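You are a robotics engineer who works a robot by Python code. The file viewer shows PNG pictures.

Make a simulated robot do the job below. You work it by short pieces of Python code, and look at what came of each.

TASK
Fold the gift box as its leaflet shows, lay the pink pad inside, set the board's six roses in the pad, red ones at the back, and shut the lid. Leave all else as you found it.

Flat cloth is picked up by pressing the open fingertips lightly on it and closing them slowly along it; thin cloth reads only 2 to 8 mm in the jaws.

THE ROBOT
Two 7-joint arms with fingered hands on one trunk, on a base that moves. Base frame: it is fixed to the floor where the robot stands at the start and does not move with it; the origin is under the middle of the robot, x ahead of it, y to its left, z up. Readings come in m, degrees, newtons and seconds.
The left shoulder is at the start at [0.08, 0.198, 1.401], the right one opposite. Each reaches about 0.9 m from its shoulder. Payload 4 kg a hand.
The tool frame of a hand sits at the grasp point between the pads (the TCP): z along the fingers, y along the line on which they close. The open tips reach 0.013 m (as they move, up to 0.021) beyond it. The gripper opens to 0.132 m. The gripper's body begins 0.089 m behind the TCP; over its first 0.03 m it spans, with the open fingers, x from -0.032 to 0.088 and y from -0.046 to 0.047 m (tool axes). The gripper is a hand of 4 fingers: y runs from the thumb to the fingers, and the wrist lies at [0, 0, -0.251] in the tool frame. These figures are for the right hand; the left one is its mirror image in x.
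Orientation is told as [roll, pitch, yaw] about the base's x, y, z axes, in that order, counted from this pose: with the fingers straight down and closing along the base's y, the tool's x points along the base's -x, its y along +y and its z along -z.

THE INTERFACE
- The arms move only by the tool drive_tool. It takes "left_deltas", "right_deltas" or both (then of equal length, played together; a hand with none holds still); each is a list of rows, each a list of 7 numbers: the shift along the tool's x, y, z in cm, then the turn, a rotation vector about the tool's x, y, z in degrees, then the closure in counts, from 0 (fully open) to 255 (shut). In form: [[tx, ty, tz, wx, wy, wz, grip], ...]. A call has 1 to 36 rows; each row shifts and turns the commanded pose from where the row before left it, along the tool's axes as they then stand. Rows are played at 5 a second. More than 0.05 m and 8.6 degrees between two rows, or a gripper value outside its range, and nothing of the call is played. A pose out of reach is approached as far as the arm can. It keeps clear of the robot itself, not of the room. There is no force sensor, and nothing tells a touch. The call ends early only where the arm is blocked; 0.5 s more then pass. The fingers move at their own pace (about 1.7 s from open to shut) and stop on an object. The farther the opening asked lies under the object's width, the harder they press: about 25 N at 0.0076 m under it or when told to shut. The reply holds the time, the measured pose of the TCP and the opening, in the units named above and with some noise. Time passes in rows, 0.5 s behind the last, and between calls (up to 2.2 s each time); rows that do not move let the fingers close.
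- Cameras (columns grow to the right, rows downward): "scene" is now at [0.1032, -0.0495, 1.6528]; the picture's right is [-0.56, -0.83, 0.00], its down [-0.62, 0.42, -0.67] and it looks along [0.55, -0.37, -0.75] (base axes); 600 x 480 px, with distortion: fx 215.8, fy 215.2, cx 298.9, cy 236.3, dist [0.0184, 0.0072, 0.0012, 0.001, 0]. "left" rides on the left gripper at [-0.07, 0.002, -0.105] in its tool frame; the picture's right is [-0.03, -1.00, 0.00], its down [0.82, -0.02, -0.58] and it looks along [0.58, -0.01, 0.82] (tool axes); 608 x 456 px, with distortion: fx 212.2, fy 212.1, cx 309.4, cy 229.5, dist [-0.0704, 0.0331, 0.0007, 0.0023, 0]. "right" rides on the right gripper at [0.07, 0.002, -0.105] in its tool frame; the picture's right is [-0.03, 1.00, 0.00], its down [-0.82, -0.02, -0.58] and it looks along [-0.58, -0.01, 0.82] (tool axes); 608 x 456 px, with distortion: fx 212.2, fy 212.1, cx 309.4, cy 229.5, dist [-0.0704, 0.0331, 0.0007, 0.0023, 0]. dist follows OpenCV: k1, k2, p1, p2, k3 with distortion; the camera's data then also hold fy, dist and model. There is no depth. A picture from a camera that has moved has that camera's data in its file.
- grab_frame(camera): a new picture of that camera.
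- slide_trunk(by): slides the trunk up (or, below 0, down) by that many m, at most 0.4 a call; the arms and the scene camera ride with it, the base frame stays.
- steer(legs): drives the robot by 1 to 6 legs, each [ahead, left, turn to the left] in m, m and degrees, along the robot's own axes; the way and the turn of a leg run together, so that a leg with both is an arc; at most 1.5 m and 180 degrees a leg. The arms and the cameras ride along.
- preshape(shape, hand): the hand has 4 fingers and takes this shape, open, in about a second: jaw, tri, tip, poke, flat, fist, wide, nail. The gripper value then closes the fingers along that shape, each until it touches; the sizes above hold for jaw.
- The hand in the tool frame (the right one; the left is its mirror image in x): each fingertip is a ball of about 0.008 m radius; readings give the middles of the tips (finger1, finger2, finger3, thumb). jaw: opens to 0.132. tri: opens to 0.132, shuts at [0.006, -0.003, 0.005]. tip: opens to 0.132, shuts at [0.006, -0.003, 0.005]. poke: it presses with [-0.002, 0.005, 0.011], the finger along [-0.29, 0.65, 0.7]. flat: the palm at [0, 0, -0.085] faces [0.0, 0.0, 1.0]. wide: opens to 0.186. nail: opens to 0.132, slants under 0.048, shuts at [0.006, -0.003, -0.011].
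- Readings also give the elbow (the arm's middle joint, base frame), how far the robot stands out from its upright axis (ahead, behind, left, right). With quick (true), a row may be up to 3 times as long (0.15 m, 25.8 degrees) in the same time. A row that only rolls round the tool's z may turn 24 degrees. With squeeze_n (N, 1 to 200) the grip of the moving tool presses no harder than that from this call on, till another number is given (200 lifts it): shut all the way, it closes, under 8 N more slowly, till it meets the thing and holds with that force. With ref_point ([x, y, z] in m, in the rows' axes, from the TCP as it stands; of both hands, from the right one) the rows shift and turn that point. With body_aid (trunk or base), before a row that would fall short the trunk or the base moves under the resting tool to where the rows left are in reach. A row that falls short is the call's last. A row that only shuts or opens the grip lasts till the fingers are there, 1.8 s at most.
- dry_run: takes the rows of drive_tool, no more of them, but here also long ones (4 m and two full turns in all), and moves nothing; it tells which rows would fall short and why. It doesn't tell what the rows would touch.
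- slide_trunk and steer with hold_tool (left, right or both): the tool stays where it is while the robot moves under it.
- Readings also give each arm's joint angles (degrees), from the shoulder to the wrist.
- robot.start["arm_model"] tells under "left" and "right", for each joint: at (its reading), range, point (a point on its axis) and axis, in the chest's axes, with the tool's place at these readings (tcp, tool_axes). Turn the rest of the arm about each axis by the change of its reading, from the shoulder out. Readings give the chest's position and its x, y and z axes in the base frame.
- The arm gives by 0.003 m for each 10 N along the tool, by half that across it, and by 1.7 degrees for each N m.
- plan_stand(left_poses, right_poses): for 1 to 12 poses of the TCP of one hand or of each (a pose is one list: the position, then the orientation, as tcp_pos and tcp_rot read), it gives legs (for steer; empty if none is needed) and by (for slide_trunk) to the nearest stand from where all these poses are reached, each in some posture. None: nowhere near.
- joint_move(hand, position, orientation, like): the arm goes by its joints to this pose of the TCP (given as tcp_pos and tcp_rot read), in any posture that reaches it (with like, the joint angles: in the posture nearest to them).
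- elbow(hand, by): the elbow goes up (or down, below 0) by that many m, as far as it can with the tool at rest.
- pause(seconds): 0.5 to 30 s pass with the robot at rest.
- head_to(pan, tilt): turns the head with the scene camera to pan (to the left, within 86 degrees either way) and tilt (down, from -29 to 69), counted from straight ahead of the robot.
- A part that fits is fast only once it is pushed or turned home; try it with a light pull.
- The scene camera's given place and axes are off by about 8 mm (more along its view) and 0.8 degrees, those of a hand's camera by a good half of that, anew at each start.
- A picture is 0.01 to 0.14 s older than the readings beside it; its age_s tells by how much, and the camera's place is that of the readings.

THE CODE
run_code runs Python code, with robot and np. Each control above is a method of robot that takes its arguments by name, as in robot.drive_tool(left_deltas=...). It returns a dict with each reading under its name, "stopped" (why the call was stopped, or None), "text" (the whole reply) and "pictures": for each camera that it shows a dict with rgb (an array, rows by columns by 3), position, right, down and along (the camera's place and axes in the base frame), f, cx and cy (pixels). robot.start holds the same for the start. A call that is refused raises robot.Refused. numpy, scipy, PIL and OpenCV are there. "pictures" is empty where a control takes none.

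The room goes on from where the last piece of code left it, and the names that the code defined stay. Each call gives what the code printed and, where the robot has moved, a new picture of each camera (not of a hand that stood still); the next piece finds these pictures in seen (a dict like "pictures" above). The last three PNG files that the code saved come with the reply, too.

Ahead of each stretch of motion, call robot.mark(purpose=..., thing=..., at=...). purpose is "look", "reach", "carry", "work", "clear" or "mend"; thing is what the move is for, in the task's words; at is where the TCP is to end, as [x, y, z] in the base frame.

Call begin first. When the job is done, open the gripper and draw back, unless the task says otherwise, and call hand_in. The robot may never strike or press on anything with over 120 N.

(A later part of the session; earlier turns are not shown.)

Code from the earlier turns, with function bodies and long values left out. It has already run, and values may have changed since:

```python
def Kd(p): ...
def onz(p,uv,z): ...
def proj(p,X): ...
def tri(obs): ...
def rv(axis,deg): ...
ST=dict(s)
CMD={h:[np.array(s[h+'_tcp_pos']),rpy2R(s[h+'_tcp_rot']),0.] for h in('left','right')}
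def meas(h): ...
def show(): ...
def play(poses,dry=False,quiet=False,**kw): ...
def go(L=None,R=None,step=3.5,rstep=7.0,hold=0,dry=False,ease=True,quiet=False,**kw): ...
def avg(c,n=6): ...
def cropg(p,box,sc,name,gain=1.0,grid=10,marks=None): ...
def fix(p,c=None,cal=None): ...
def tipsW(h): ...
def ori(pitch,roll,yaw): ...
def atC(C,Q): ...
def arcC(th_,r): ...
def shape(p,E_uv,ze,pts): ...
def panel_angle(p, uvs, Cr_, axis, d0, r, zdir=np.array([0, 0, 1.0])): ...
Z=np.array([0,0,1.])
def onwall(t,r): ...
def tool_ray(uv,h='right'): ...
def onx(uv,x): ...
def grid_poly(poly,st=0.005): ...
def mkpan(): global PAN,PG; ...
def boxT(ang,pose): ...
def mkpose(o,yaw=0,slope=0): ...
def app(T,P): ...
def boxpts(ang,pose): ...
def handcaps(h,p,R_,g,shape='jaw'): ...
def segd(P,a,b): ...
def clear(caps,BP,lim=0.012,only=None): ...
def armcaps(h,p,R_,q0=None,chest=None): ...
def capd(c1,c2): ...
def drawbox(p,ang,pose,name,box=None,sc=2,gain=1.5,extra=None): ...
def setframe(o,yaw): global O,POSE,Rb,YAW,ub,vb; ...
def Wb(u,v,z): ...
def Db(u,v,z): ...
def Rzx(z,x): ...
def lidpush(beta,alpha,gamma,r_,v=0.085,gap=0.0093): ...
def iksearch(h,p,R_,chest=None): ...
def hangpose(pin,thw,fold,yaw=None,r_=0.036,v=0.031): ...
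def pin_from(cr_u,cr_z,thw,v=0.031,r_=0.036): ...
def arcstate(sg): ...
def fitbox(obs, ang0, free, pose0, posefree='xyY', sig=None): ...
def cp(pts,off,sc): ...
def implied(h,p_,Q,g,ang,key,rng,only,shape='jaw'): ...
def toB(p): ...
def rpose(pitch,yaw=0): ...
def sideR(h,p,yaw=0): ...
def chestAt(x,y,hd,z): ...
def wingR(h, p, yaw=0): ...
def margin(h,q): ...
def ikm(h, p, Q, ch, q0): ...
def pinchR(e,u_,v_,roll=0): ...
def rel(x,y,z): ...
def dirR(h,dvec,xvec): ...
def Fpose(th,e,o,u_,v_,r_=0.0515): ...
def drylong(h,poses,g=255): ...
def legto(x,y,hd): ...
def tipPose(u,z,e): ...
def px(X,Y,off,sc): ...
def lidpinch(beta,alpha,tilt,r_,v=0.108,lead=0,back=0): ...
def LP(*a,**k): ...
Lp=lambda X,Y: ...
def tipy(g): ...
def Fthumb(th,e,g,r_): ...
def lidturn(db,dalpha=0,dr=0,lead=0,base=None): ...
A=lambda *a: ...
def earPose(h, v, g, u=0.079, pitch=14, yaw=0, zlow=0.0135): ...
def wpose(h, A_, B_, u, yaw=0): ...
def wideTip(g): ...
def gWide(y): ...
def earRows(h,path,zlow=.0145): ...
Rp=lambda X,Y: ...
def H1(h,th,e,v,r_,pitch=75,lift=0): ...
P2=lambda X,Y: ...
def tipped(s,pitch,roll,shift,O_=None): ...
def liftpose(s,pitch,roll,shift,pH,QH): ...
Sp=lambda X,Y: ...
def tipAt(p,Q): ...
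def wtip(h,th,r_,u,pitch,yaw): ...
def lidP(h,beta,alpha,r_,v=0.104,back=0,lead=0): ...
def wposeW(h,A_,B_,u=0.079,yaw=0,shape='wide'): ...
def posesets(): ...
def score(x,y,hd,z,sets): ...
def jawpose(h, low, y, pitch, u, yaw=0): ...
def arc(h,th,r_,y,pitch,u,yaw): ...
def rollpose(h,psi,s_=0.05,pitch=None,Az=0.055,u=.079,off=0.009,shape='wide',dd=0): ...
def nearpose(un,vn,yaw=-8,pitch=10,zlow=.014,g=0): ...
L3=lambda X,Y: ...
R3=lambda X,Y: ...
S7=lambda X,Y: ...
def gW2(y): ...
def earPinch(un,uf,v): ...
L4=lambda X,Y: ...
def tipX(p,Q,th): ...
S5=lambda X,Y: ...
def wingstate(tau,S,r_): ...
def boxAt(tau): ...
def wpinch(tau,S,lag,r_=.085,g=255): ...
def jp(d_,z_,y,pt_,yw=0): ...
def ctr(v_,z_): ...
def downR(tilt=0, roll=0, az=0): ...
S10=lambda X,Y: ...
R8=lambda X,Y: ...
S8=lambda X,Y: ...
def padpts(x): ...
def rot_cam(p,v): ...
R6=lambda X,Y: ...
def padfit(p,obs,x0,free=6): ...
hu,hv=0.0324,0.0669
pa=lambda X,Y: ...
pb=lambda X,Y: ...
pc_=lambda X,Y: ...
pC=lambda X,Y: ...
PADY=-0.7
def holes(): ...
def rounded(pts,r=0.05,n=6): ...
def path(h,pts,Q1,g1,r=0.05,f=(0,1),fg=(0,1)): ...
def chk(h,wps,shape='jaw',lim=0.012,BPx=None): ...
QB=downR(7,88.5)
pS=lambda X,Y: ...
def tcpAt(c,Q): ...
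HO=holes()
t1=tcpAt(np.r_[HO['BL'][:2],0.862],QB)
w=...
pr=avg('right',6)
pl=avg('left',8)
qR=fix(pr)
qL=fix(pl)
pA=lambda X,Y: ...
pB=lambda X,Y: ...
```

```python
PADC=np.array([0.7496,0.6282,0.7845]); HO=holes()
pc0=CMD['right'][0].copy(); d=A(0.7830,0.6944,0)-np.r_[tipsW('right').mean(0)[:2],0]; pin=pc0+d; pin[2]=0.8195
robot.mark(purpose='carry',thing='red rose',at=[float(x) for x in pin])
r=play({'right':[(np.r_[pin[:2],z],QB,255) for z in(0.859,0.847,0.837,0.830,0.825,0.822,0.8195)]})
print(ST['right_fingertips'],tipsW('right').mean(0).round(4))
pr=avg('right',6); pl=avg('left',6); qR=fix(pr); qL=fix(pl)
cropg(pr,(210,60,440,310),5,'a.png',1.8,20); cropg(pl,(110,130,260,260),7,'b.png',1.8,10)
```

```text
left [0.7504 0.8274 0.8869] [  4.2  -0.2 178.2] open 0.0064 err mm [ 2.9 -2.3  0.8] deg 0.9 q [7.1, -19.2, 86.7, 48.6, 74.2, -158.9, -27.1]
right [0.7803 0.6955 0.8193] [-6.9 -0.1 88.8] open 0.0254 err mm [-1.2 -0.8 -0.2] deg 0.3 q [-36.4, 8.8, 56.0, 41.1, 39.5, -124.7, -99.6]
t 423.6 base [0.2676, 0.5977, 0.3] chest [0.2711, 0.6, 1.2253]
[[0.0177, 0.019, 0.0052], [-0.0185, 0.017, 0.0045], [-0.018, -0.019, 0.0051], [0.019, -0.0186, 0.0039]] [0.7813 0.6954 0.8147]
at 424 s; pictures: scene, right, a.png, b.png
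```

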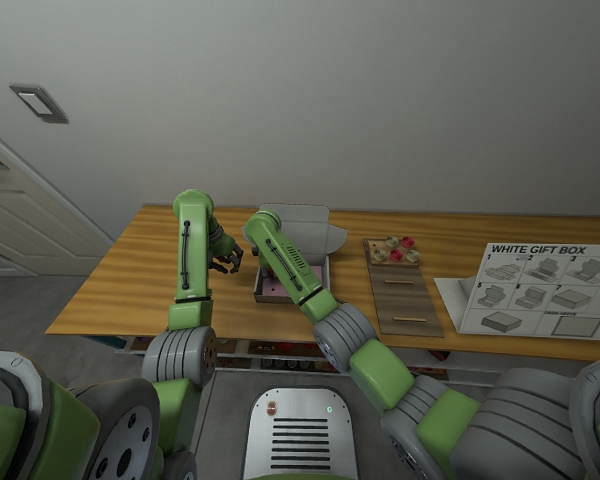

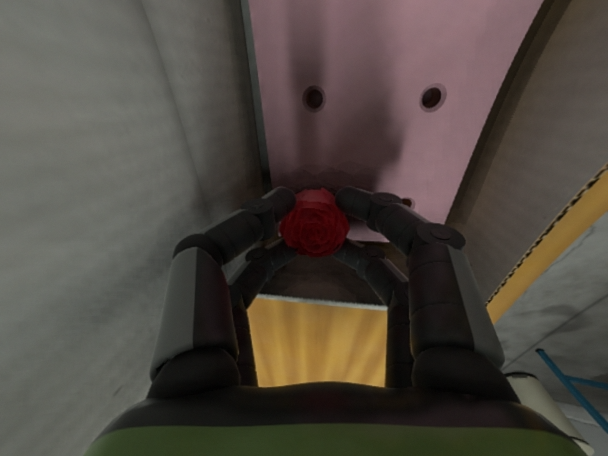

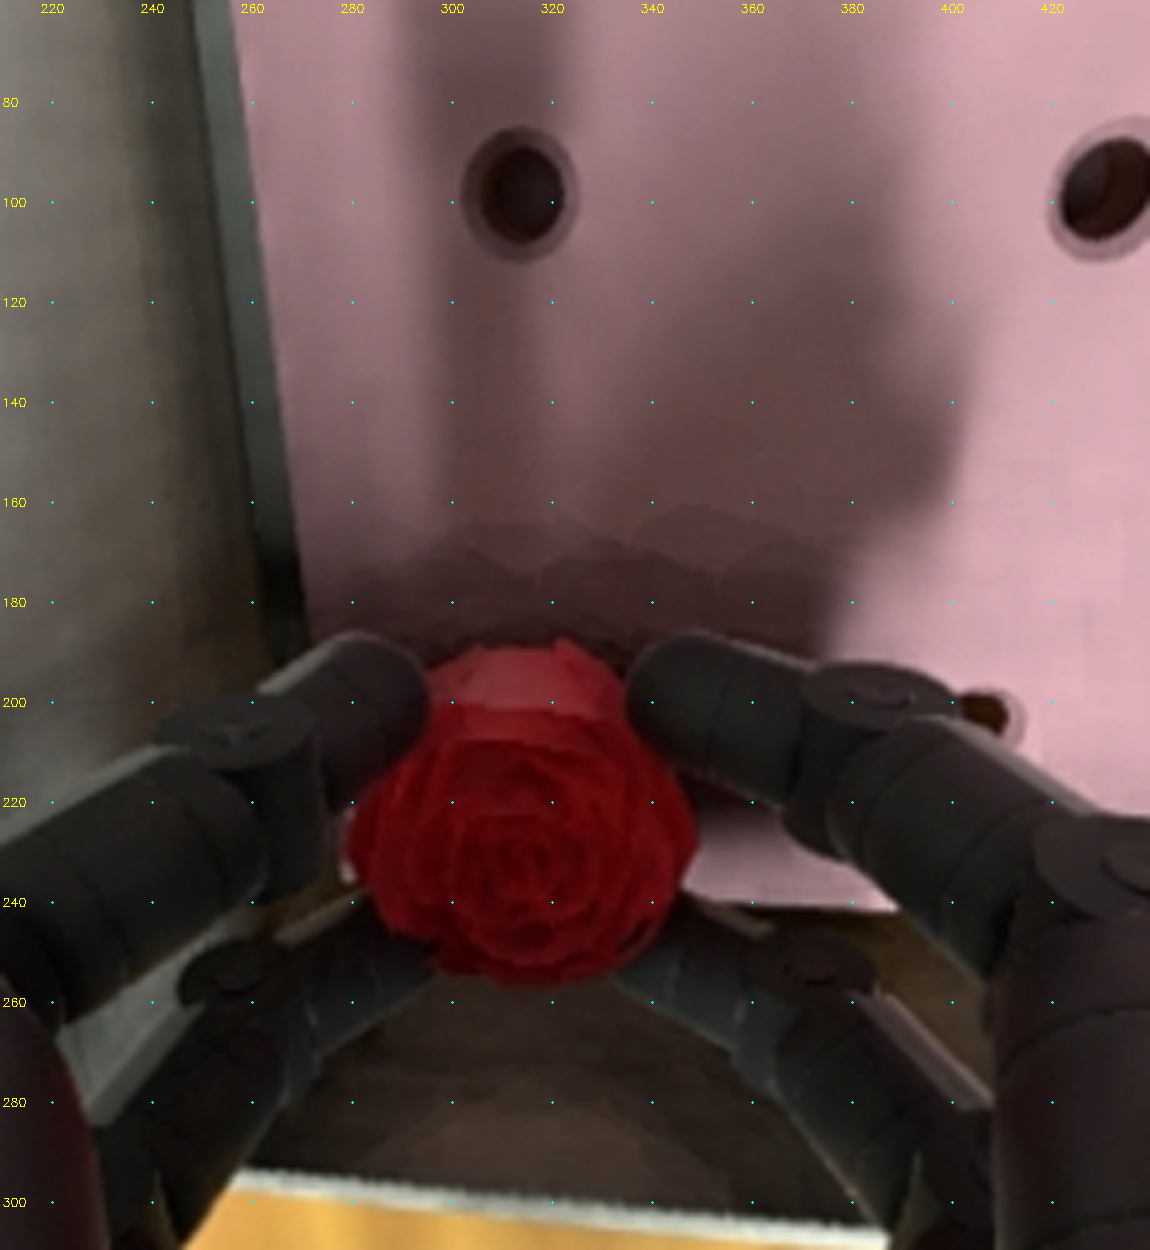

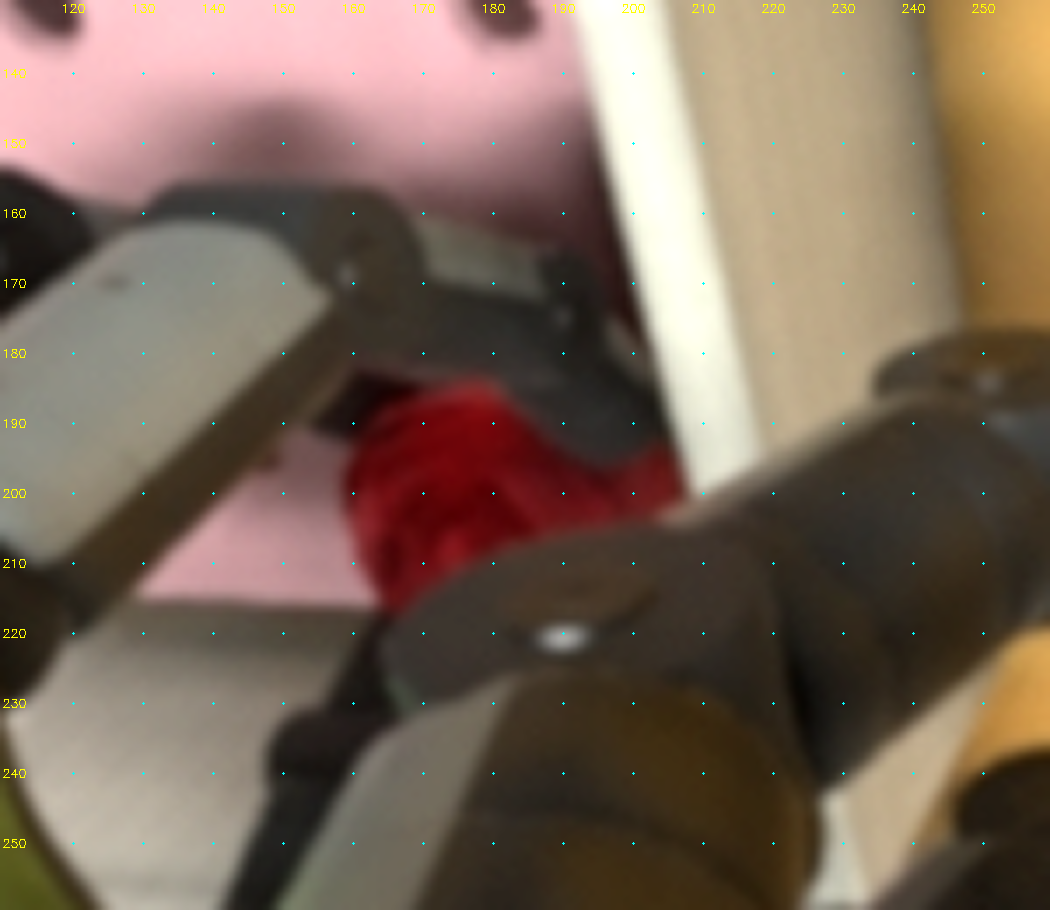

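```python
pA=lambda X,Y:px(X,Y,(210,60),5)
print('holes right',onz(qR,np.array([pA(520,194),pA(1117,188),pA(985,716)]),0.7845).round(4))
print('before BM,FM,FL [[0.7824 0.6277] [0.7169 0.6288] [0.7185 0.6955]]')
cropg(pr,(0,0,608,456),2,'a.png',1.8,50); cropg(pl,(0,60,260,280),4,'b.png',1.4,20)
```

```text
holes right [[0.7823 0.6304 0.7845]
 [0.7163 0.6316 0.7845]
 [0.7171 0.6973 0.7845]]
before BM,FM,FL [[0.7824 0.6277] [0.7169 0.6288] [0.7185 0.6955]]
at 424 s; pictures: a.png, b.png
```

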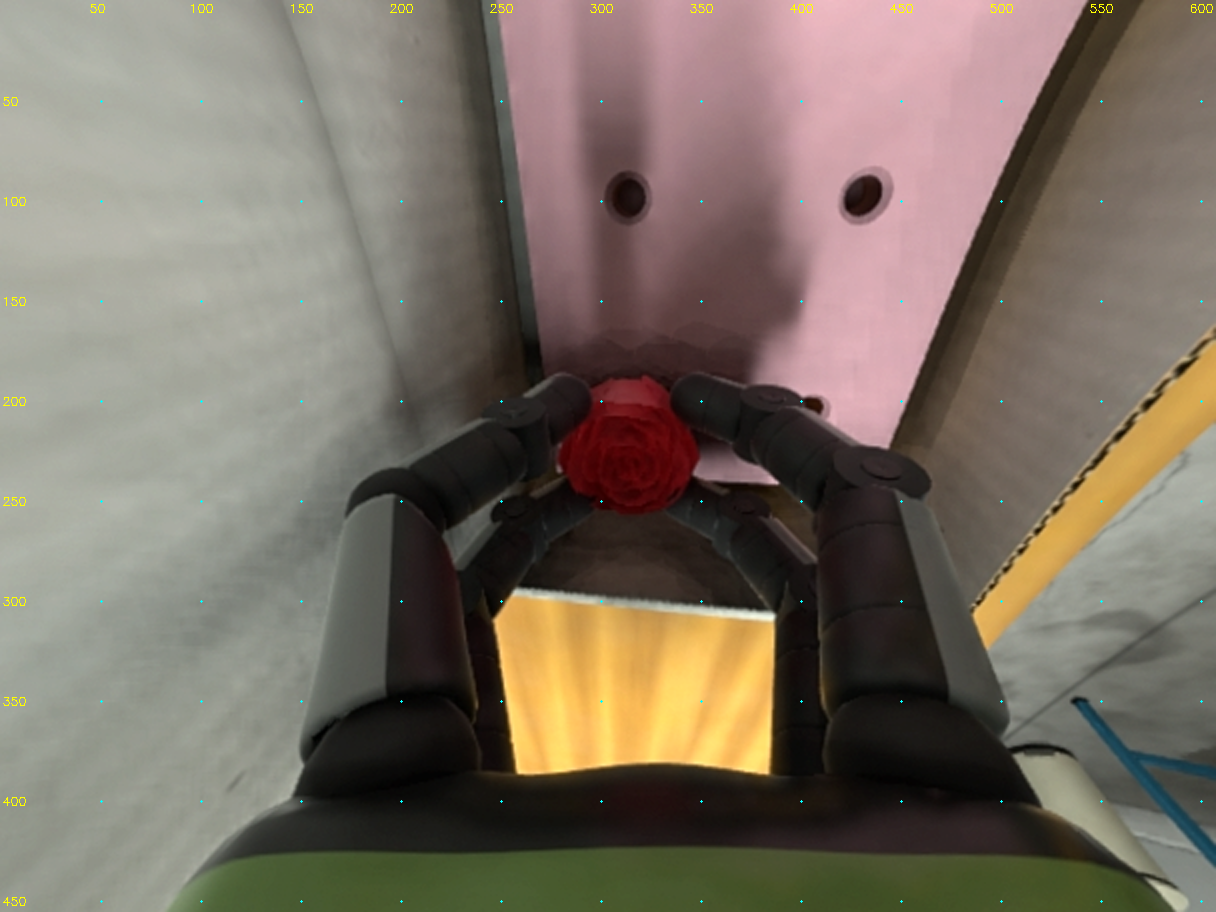

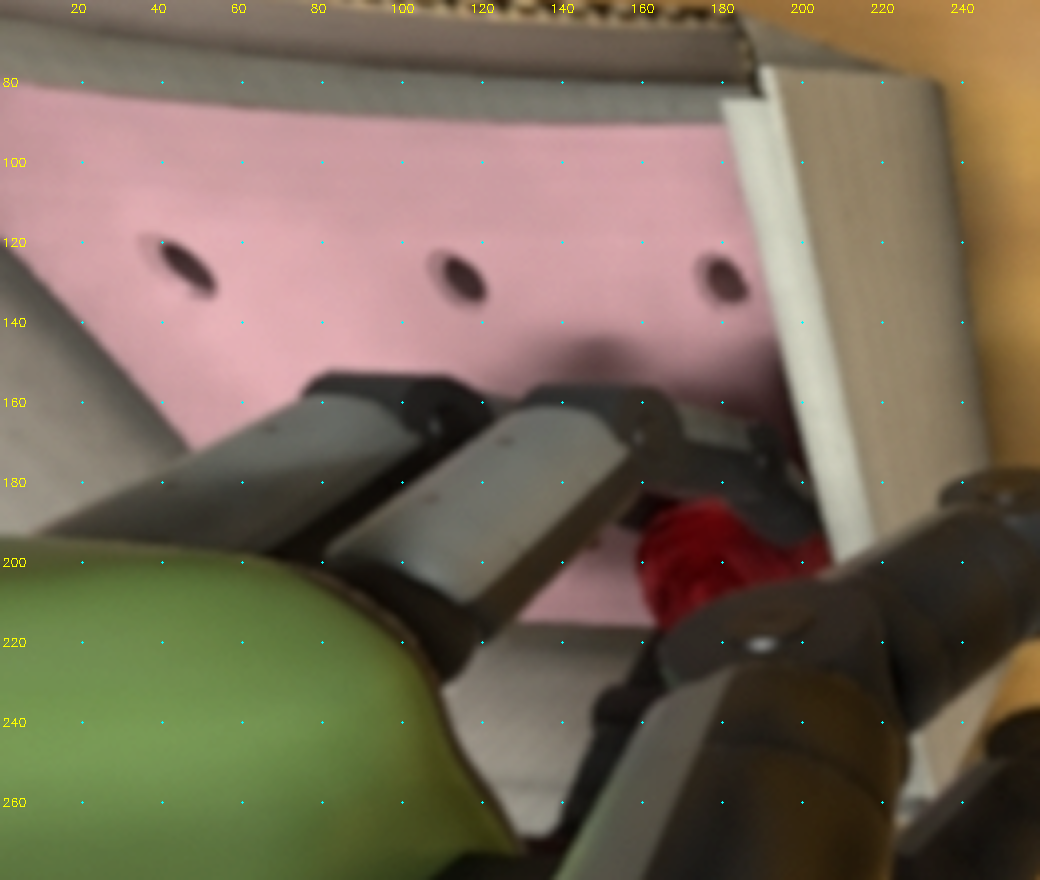

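```python
robot.mark(purpose='work',thing='red rose',at=[float(pin[0]),float(pin[1]),0.812])
prev=pr
r=play({'right':[(np.r_[pin[:2],z],QB,255) for z in(0.817,0.8145,0.812)]})
print(ST['right_fingertips'],tipsW('right').mean(0).round(4))
pr=avg('right',6); pl=avg('left',6); qR=fix(pr); qL=fix(pl)
cropg(pr,(210,60,440,310),5,'a.png',1.8,20); cropg(pl,(110,130,260,260),7,'b.png',1.8,10)
```

```text
left [0.7498 0.827  0.8872] [  4.2  -0.2 178.2] open 0.0064 err mm [ 2.3 -2.7  1.1] deg 0.9 q [7.1, -19.1, 86.5, 48.6, 74.1, -158.9, -27.2]
right [0.7814 0.6968 0.8169] [-7.2 -0.2 88.6] open 0.0255 err mm [-0.1  0.5  4.9] deg 0.2 q [-36.3, 9.1, 55.2, 41.1, 39.0, -123.7, -100.2]
t 424.7 base [0.2676, 0.5977, 0.3] chest [0.2708, 0.5978, 1.2246]
[[0.0176, 0.0183, 0.0039], [-0.0188, 0.0168, 0.0045], [-0.018, -0.019, 0.0051], [0.019, -0.0186, 0.0039]] [0.7826 0.6968 0.8127]
at 425 s; pictures: scene, a.png, b.png
```

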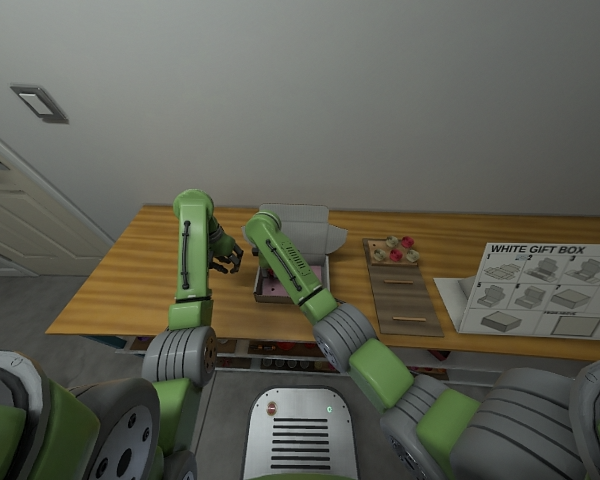

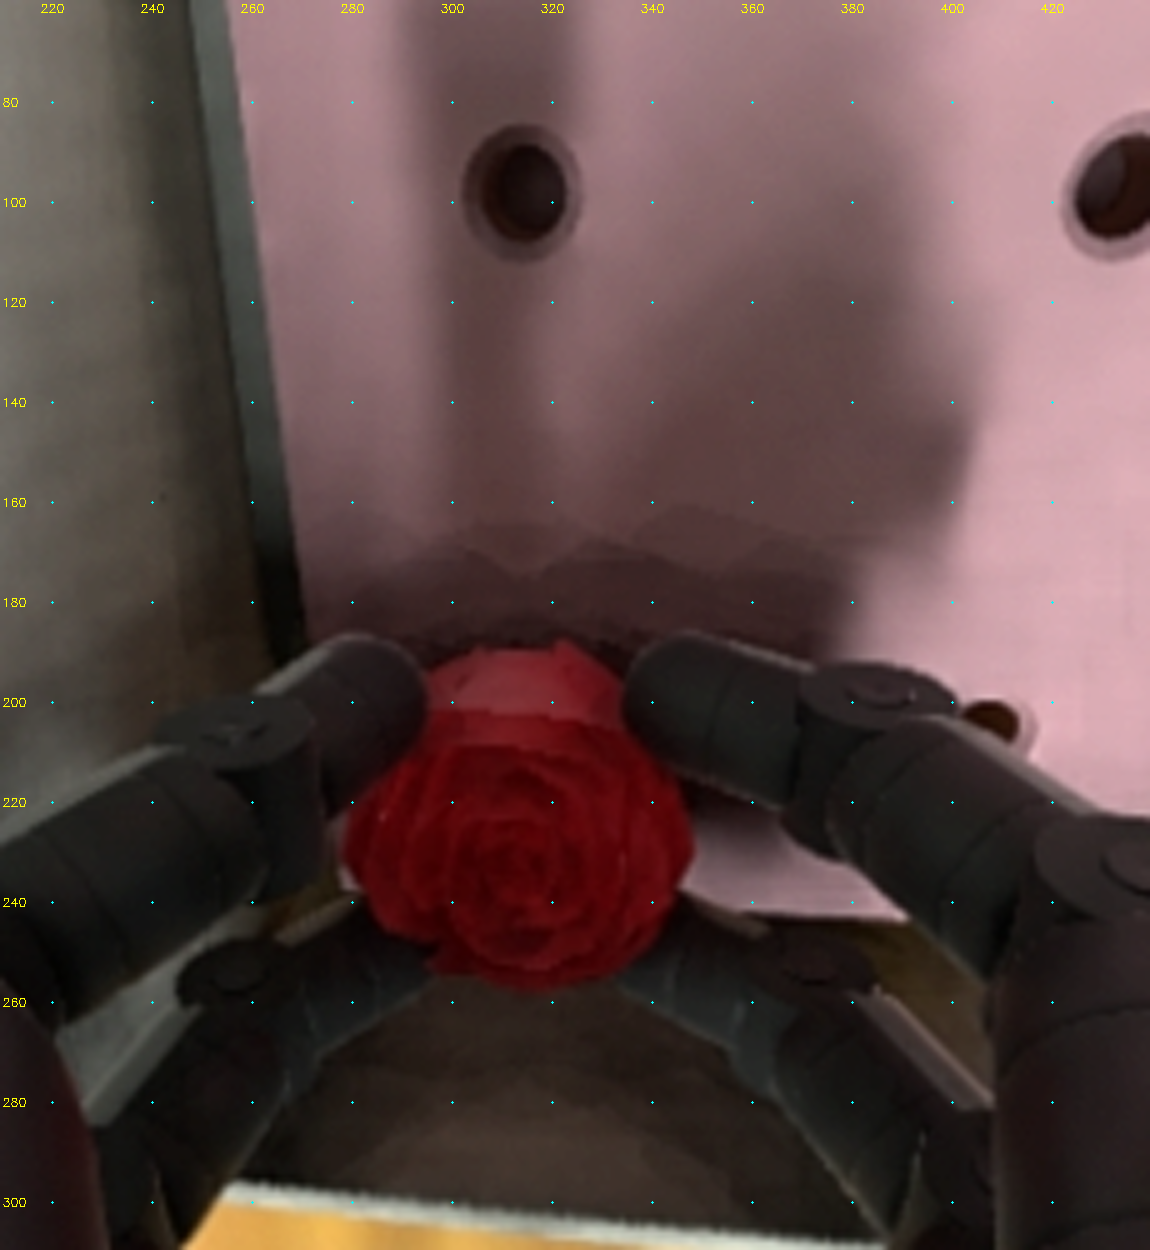

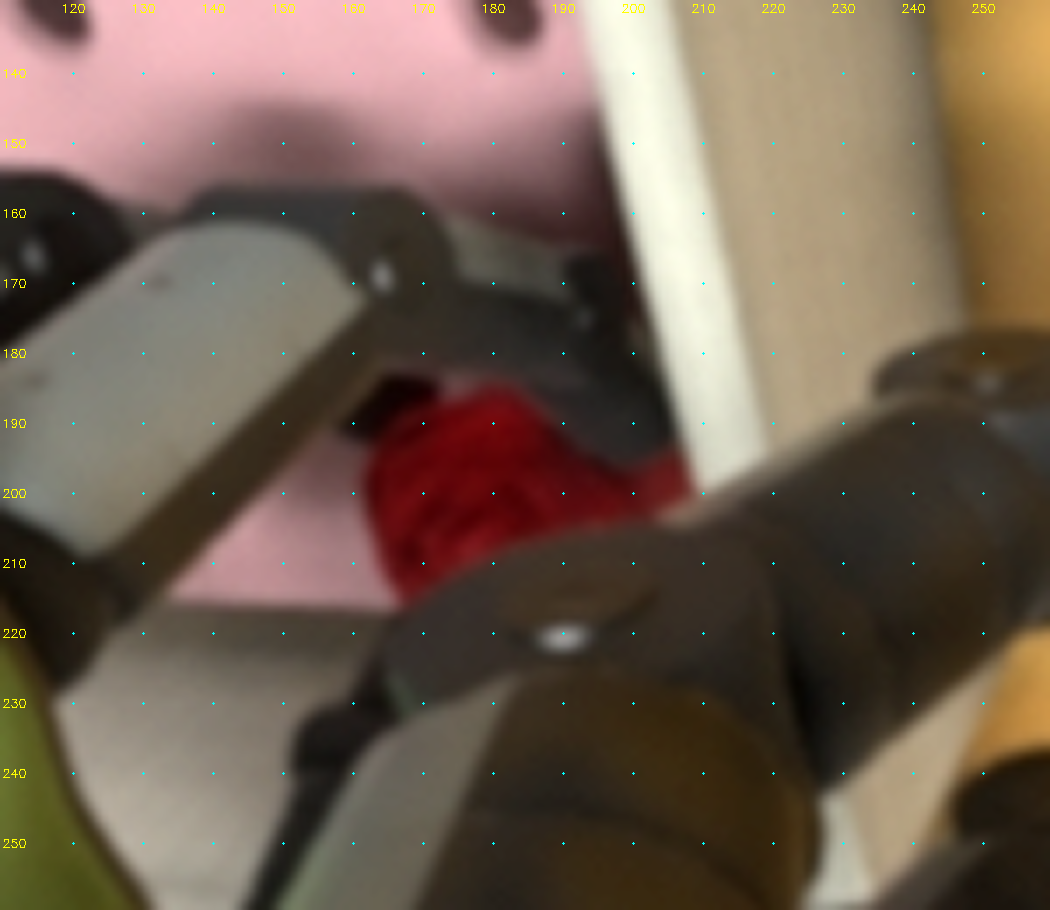

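```python
RP={'BL':A(0.9114,0.3078,0.813),'BM':A(0.9093,0.2473,0.813),'BR':A(0.9072,0.1873,0.813),'FL':A(0.8446,0.3093,0.813),'FM':A(0.8425,0.2493,0.813),'FR':A(0.8404,0.1893,0.813)}
EB=A(0.0003,0.0015,0.0007)  # arm's steady error at the board
def leave(Q):
    p=CMD['right'][0].copy()
    robot.mark(purpose='clear',thing='rose',at=[float(p[0]),float(p[1]),0.87])
    return play({'right':[(np.r_[p[:2],0.816],Q,215),(np.r_[p[:2],0.818],Q,200),(np.r_[p[:2],0.819],Q,198),(np.r_[p[:2],0.826],Q,198),(np.r_[p[:2],0.842],Q,198),(np.r_[p[:2],0.862],Q,198)]},quiet=True)
r=leave(QB); show(); print(ST['right_fingertips'])
pr=avg('right',6); pl=avg('left',6); qR=fix(pr); qL=fix(pl)
cropg(pr,(210,60,440,310),5,'a.png',1.8,20); cropg(pl,(0,60,260,280),4,'b.png',1.4,20)
```

```text
left [0.7503 0.8274 0.8869] [  4.2  -0.2 178.2] open 0.0064 err mm [ 2.8 -2.3  0.8] deg 0.9 q [7.1, -19.2, 86.7, 48.6, 74.2, -158.9, -27.1]
right [0.7797 0.6972 0.8627] [-6.9 -0.3 88.7] open 0.0418 err mm [-1.8  0.9  0.7] deg 0.2 q [-36.5, 9.3, 62.3, 38.7, 44.0, -131.9, -95.3]
t 426.4 base [0.2676, 0.5977, 0.3] chest [0.2715, 0.5993, 1.2257]
[[0.0186, 0.029, 0.005], [-0.0183, 0.0283, 0.0046], [-0.0186, -0.0289, 0.0043], [0.0194, -0.0282, 0.0051]]
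at 426 s; pictures: scene, right, a.png, b.png
```

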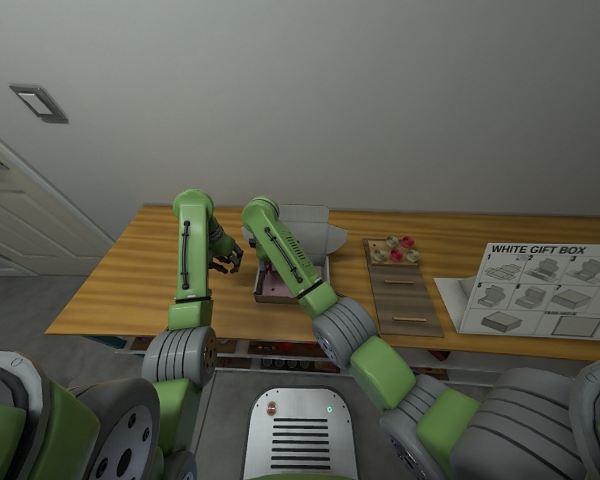

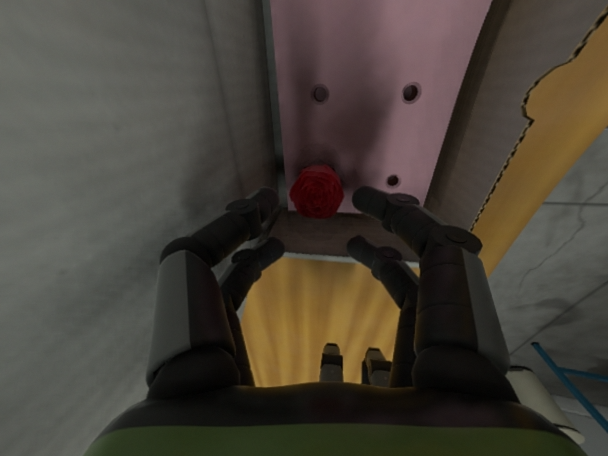

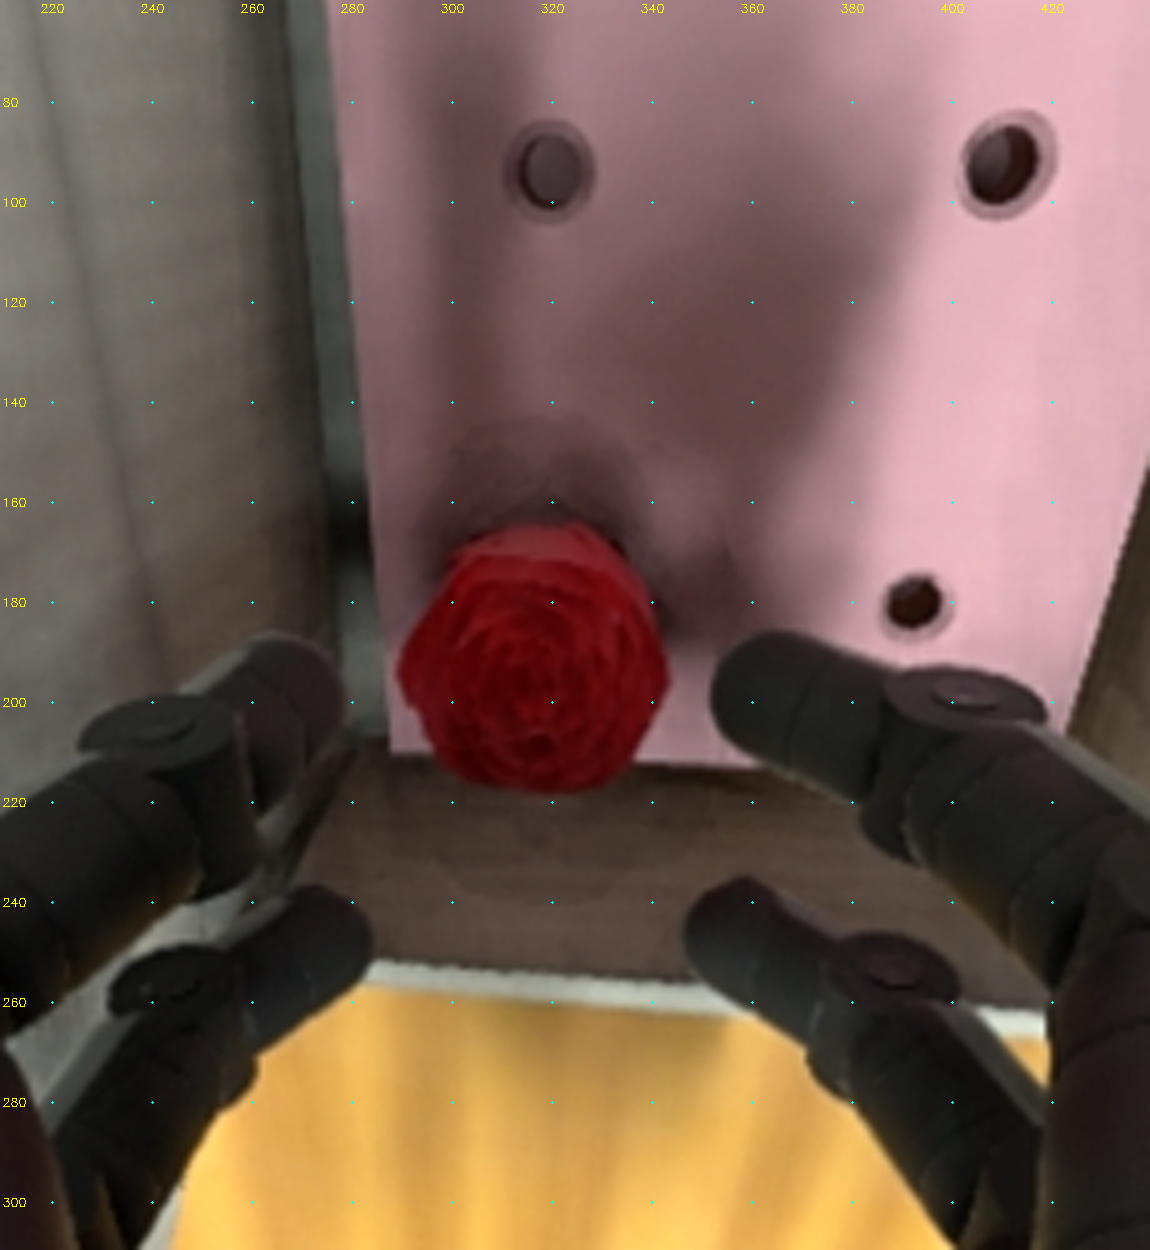

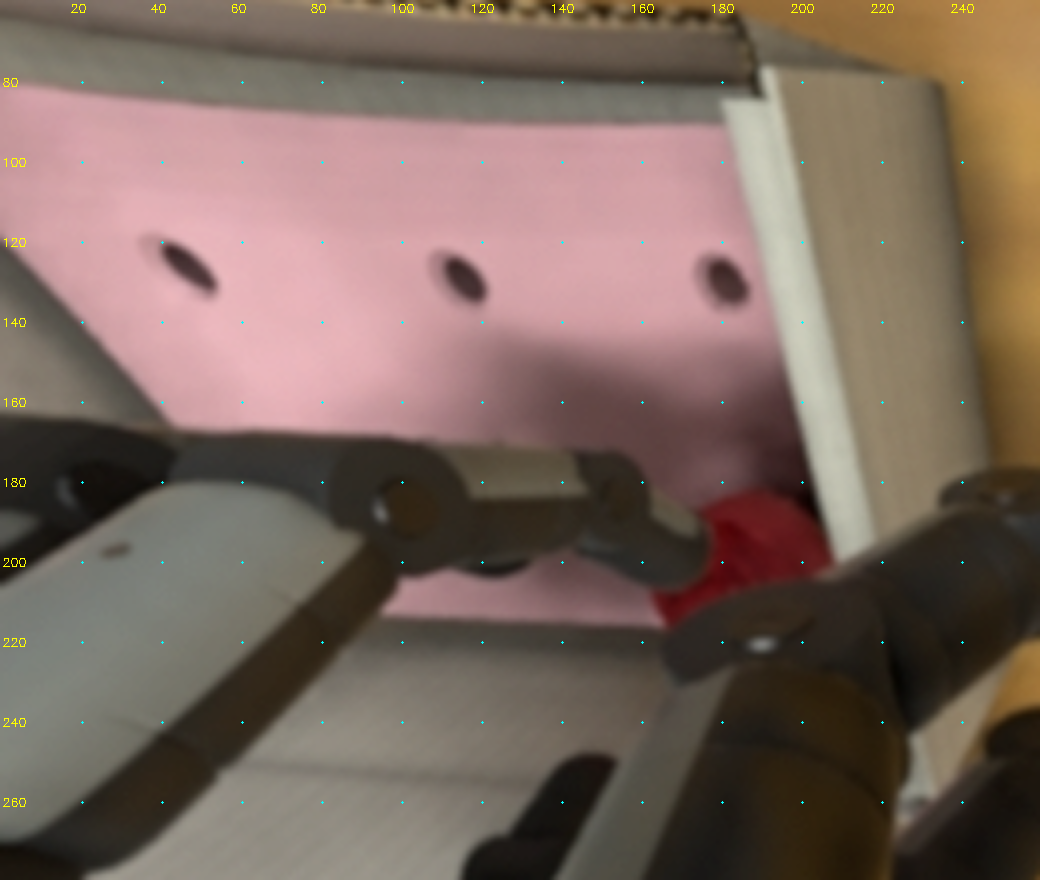

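```python
pA=lambda X,Y:px(X,Y,(210,60),5)
H3=onz(qR,np.array([pA(549,171),pA(1007,165),pA(914,605)]),0.7845); print(H3.round(4))
print('rose centre',onz(qR,np.array([pA(535,660)]),0.813).round(4),'swirl',onz(qR,np.array([pA(528,685)]),0.8235).round(4))
def setpad(keys,P):
    global PADC,PADY,HO
    loc=np.array([[{'F':-hu,'B':hu}[k[0]],{'L':hv,'M':0,'R':-hv}[k[1]]] for k in keys]); P=np.array(P)[:,:2]
    a=loc-loc.mean(0); b=P-P.mean(0); PADY=float(np.degrees(np.arctan2((a[:,0]*b[:,1]-a[:,1]*b[:,0]).sum(),(a*b).sum()))) if len(keys)>1 else PADY
    PADC=np.r_[P.mean(0)-rv(Z,PADY)[:2,:2]@loc.mean(0),0.7845]; HO=holes(); print('pad',PADC.round(4),round(PADY,2))
setpad(['BM','FM','FL'],H3)
def toRose(k,Q,dry=False):
    pg=tcpAt(RP[k],Q)-EB; p=CMD['right'][0]
    pts=[(p[0]-0.008,p[1]-0.01,0.89),(0.755,0.40,0.89),np.r_[pg[:2],0.888],pg] if p[1]>0.6 else [(p[0]-0.008,p[1]-0.01,0.885),(0.755,0.40,0.888),np.r_[pg[:2],0.888],pg]
    w=path('right',pts,Q,192,r=[0.025,0.10,0.04],f=(0.1,0.7))
    w=[(a,b,c,4.5 if a[2]>0.87 else 2.2) for a,b,c in w]
    chk('right',w,'jaw',0.008)
    if dry: return
    robot.mark(purpose='reach',thing='rose',at=[float(x) for x in pg]); return go(R=w,step=4.5)
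toRose('FM',QB,dry=True)
```

```text
[[0.783  0.6288 0.7845]
 [0.7176 0.6299 0.7845]
 [0.7194 0.6967 0.7845]]
rose centre [[0.784  0.6952 0.813 ]] swirl [[0.784  0.6944 0.8235]]
pad [0.7504 0.6293 0.7845] -1.13
15 rows
at 426 s; pictures: none, as the robot has not moved
```

```python
r=toRose('FM',QB)
def lookg(k):
    global pr,qR
    pr=avg('right',5); qR=fix(pr); T_=tipsW('right').mean(0)
    cropg(pr,(230,150,400,290),6,'a.png',1.8,20,marks=proj(qR,np.array([T_,T_+0.0105*Z]))); print('tips mid',T_.round(4),'rose',RP[k])
lookg('FM')
```

```text
15 rows
left [0.7499 0.8266 0.8856] [  4.2  -0.2 178.2] open 0.0064 err mm [ 2.4 -3.1 -0.5] deg 0.9 q [7.1, -19.3, 86.9, 48.5, 74.3, -159.1, -27.0]
right [0.8414 0.2477 0.8169] [-6.9 -0.3 88.7] open 0.0452 err mm [-0.2 -0.1 -0.4] deg 0.2 q [18.4, 8.2, 49.9, 51.5, 48.9, -129.3, -149.9]
t 430.4 base [0.2676, 0.5977, 0.3] chest [0.2717, 0.5973, 1.2237]
tips mid [0.8422 0.2475 0.8121] rose [0.8425 0.2493 0.813 ]
at 430 s; pictures: scene, right, a.png
```

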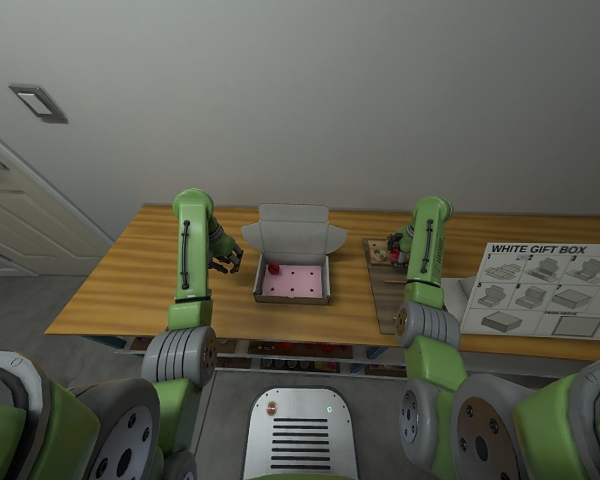

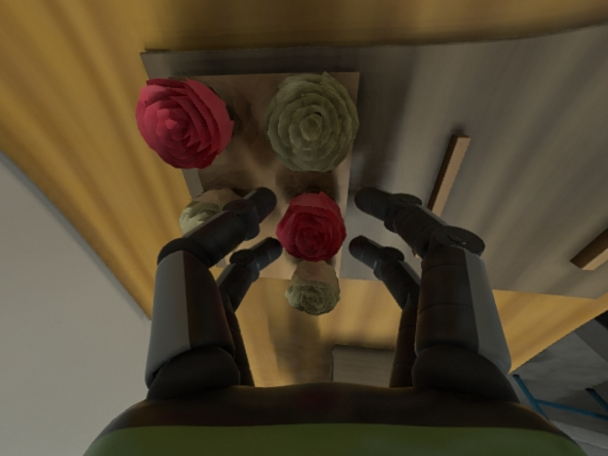

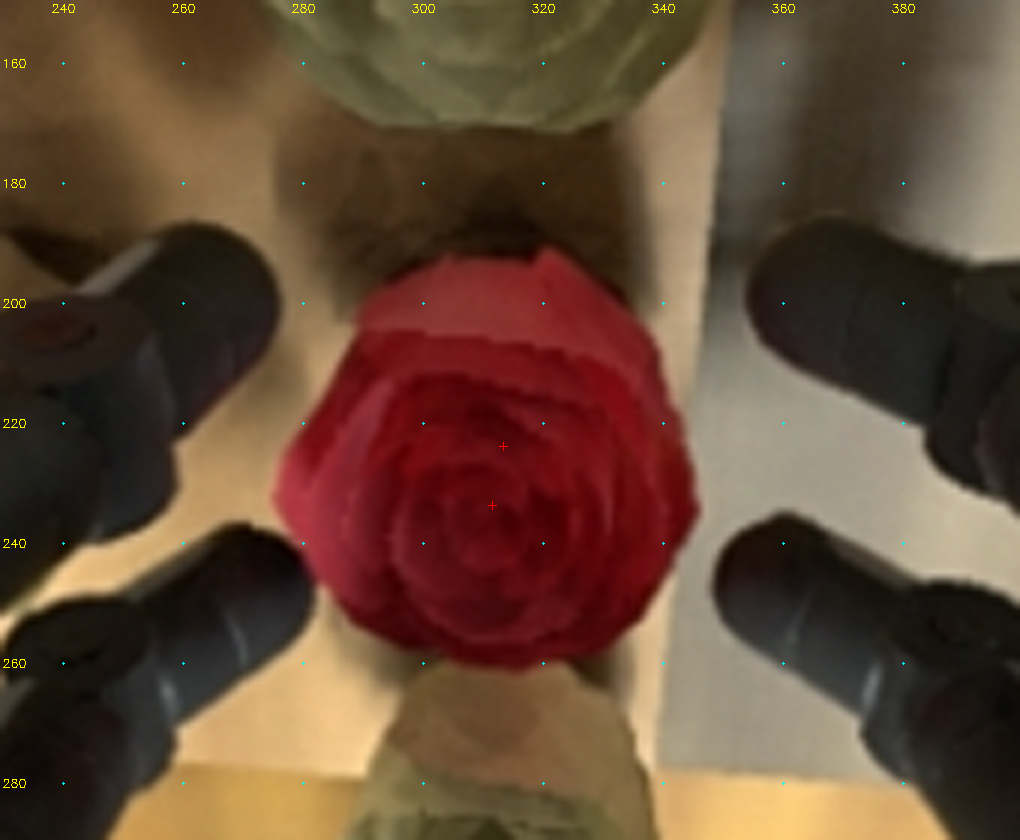

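```python
def grip(d,Q):
    pg2=CMD['right'][0]+np.array(d)
    r=play({'right':[(pg2,Q,205),(pg2,Q,255)]},squeeze_n=8,quiet=True); print('grip',ST['right_opening'],ST['right_fingertips'],ST['right_tcp_pos']); return r
def carry(k,Q,dry=False,off=(0,0)):
    p=CMD['right'][0].copy(); t1=tcpAt(np.r_[HO[k][:2]+off,0.855],Q)
    pts=[np.r_[p[:2],0.90],(0.755,0.40,0.905),(min(t1[0],0.765),t1[1]-0.02,0.905),t1+A(0,0,0.03),t1]
    w=path('right',pts,Q,255,r=[0.035,0.09,0.05,0.02])
    w=[(p+0.004*Z,Q,255,0.6),(p+0.024*Z,Q,255,1.3)]+[(a,b,c,4.4 if a[2]>0.885 else 2.6) for a,b,c in w]
    chk('right',w,'jaw',0.008)
    if dry: return
    robot.mark(purpose='carry',thing='rose',at=[float(t1[0]),float(t1[1]),0.818]); return go(R=w,step=4.2)
def lookh():
    global pr,qR,pl,qL
    pr=avg('right',6); pl=avg('left',6); qR=fix(pr); qL=fix(pl); T_=tipsW('right').mean(0); print('tips mid',T_.round(4),ST['right_fingertips'])
    cropg(pr,(210,60,440,310),5,'a.png',1.8,20,marks=proj(qR,np.array([HO[k] for k in HO]))); 
    c=proj(qL,np.array([T_-0.038*Z]))[0].round().astype(int); b=(max(0,int(c[0])-45),int(c[1])-45,max(0,int(c[0])-45)+90,int(c[1])+45); print('left box',b)
    cropg(pl,b,11,'b.png',1.8,10,marks=proj(qL,np.array([T_-0.038*Z,T_-0.028*Z]+[HO[k] for k in HO])))
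r=grip((0.0015,0.001,0.001),QB)
if 0.02<ST['right_opening']<0.034:
    r=carry('BM',QB); lookh()
```

```text
grip 0.0257 [[0.0178, 0.0206, 0.0051], [-0.0177, 0.0209, 0.005], [-0.018, -0.0206, 0.0047], [0.0194, -0.0187, 0.0058]] [0.8429, 0.2488, 0.8184]
16 rows
left [0.7499 0.8267 0.885 ] [  4.2  -0.2 178.2] open 0.0064 err mm [ 2.4 -3.  -1.1] deg 0.9 q [7.1, -19.5, 88.1, 47.3, 73.8, -158.5, -27.5]
right [0.7841 0.6275 0.8586] [-6.9 -0.2 88.7] open 0.0247 err mm [ 1.9 -1.2 -1.4] deg 0.2 q [-29.4, -1.6, 70.8, 42.9, 46.4, -134.2, -100.7]
t 436.3 base [0.2676, 0.5977, 0.3] chest [0.2704, 0.5991, 1.2221]
tips mid [0.7843 0.627  0.8538] [[0.0186, 0.02, 0.0046], [-0.0176, 0.0196, 0.004], [-0.018, -0.0206, 0.0047], [0.0189, -0.0177, 0.0058]]
left box (78, 160, 168, 250)
at 436 s; pictures: scene, right, a.png, b.png
```

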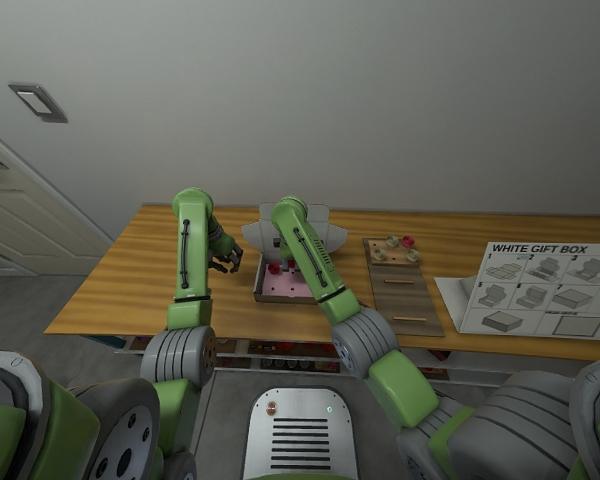

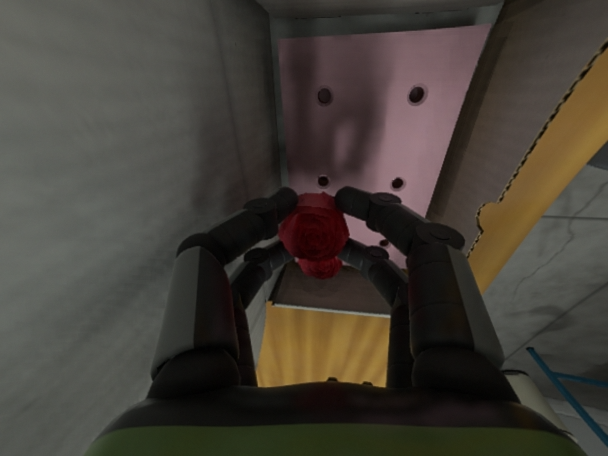

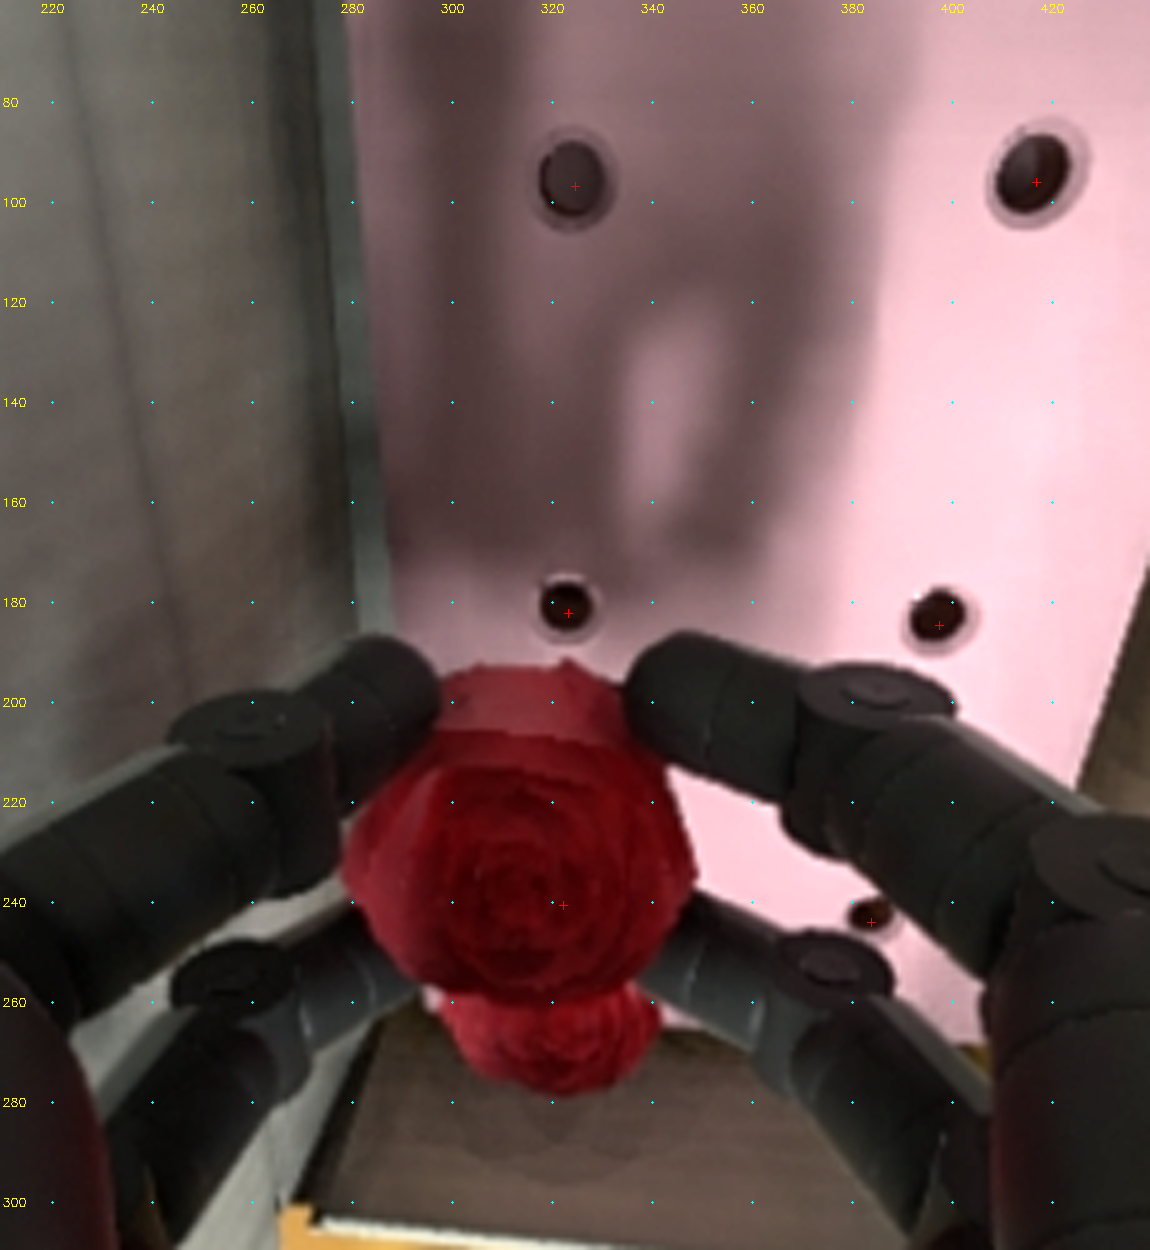

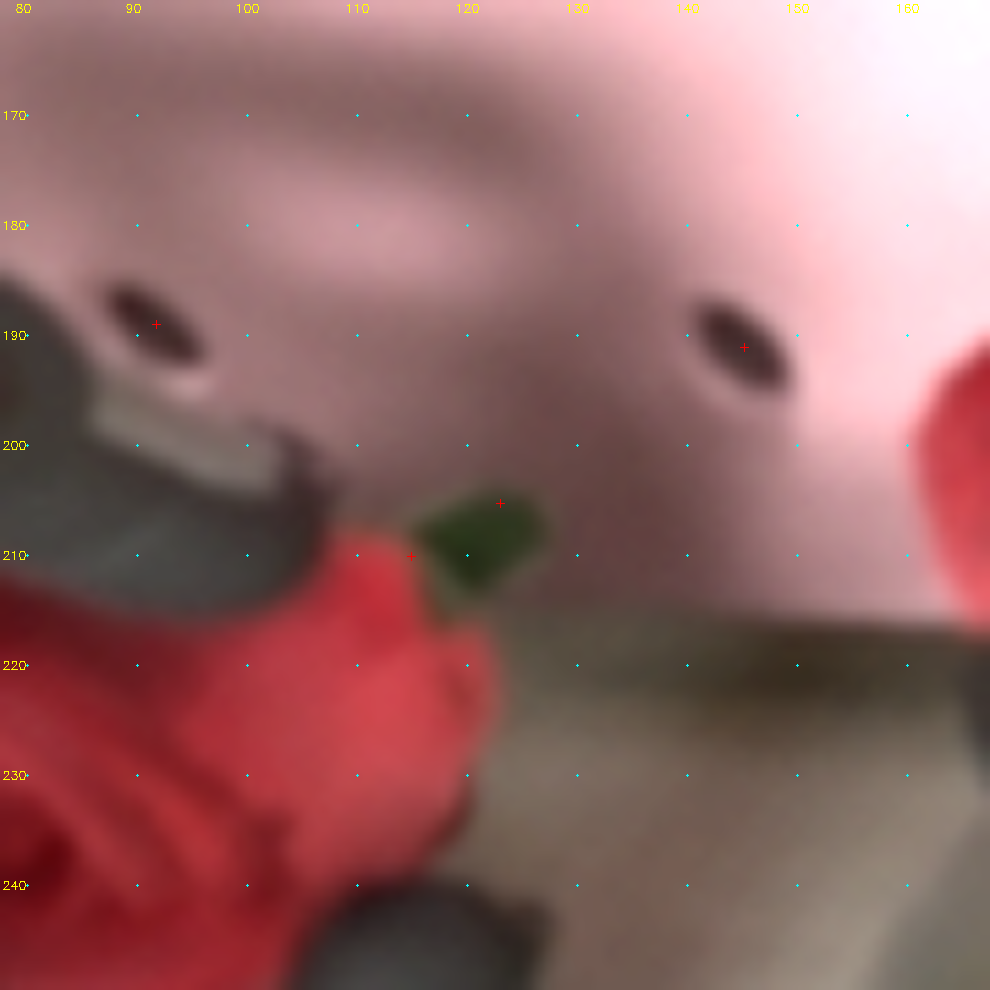

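```python
def insert(d,Q):
    global pin
    pin=CMD['right'][0]+np.r_[d,0]
    robot.mark(purpose='work',thing='rose',at=[float(pin[0]),float(pin[1]),0.817])
    r=play({'right':[(np.r_[pin[:2],z],Q,255) for z in(0.851,0.840,0.832,0.826,0.822,0.8195)]},quiet=True)
    e=(meas('right')[0]-CMD['right'][0])*1000; print('err',e.round(1),'tips',tipsW('right').mean(0).round(4),ST['right_fingertips'])
    if e[2]<1.8:
        r=play({'right':[(np.r_[pin[:2],z],Q,255) for z in(0.816,0.8125)]},quiet=True); e=(meas('right')[0]-CMD['right'][0])*1000; print('pressed err',e.round(1),ST['right_tcp_pos'])
    return r
r=insert((-0.0017,-0.002),QB)
pr=avg('right',5); qR=fix(pr); pl=avg('left',5); qL=fix(pl)
cropg(pr,(210,60,440,310),5,'a.png',1.8,20,marks=proj(qR,np.array([HO[k] for k in HO]))); cropg(pl,(0,60,260,280),4,'b.png',1.4,20,marks=proj(qL,np.array([HO[k] for k in HO])))
```

```text
err [1.  1.1 0.9] tips [0.7817 0.6273 0.8156] [[0.0186, 0.02, 0.0046], [-0.0176, 0.0196, 0.004], [-0.018, -0.0206, 0.0047], [0.0189, -0.0177, 0.0058]]
pressed err [-0.4 -1.3  0.1] [0.7801, 0.6254, 0.8126]
at 439 s; pictures: scene, right, a.png, b.png
```

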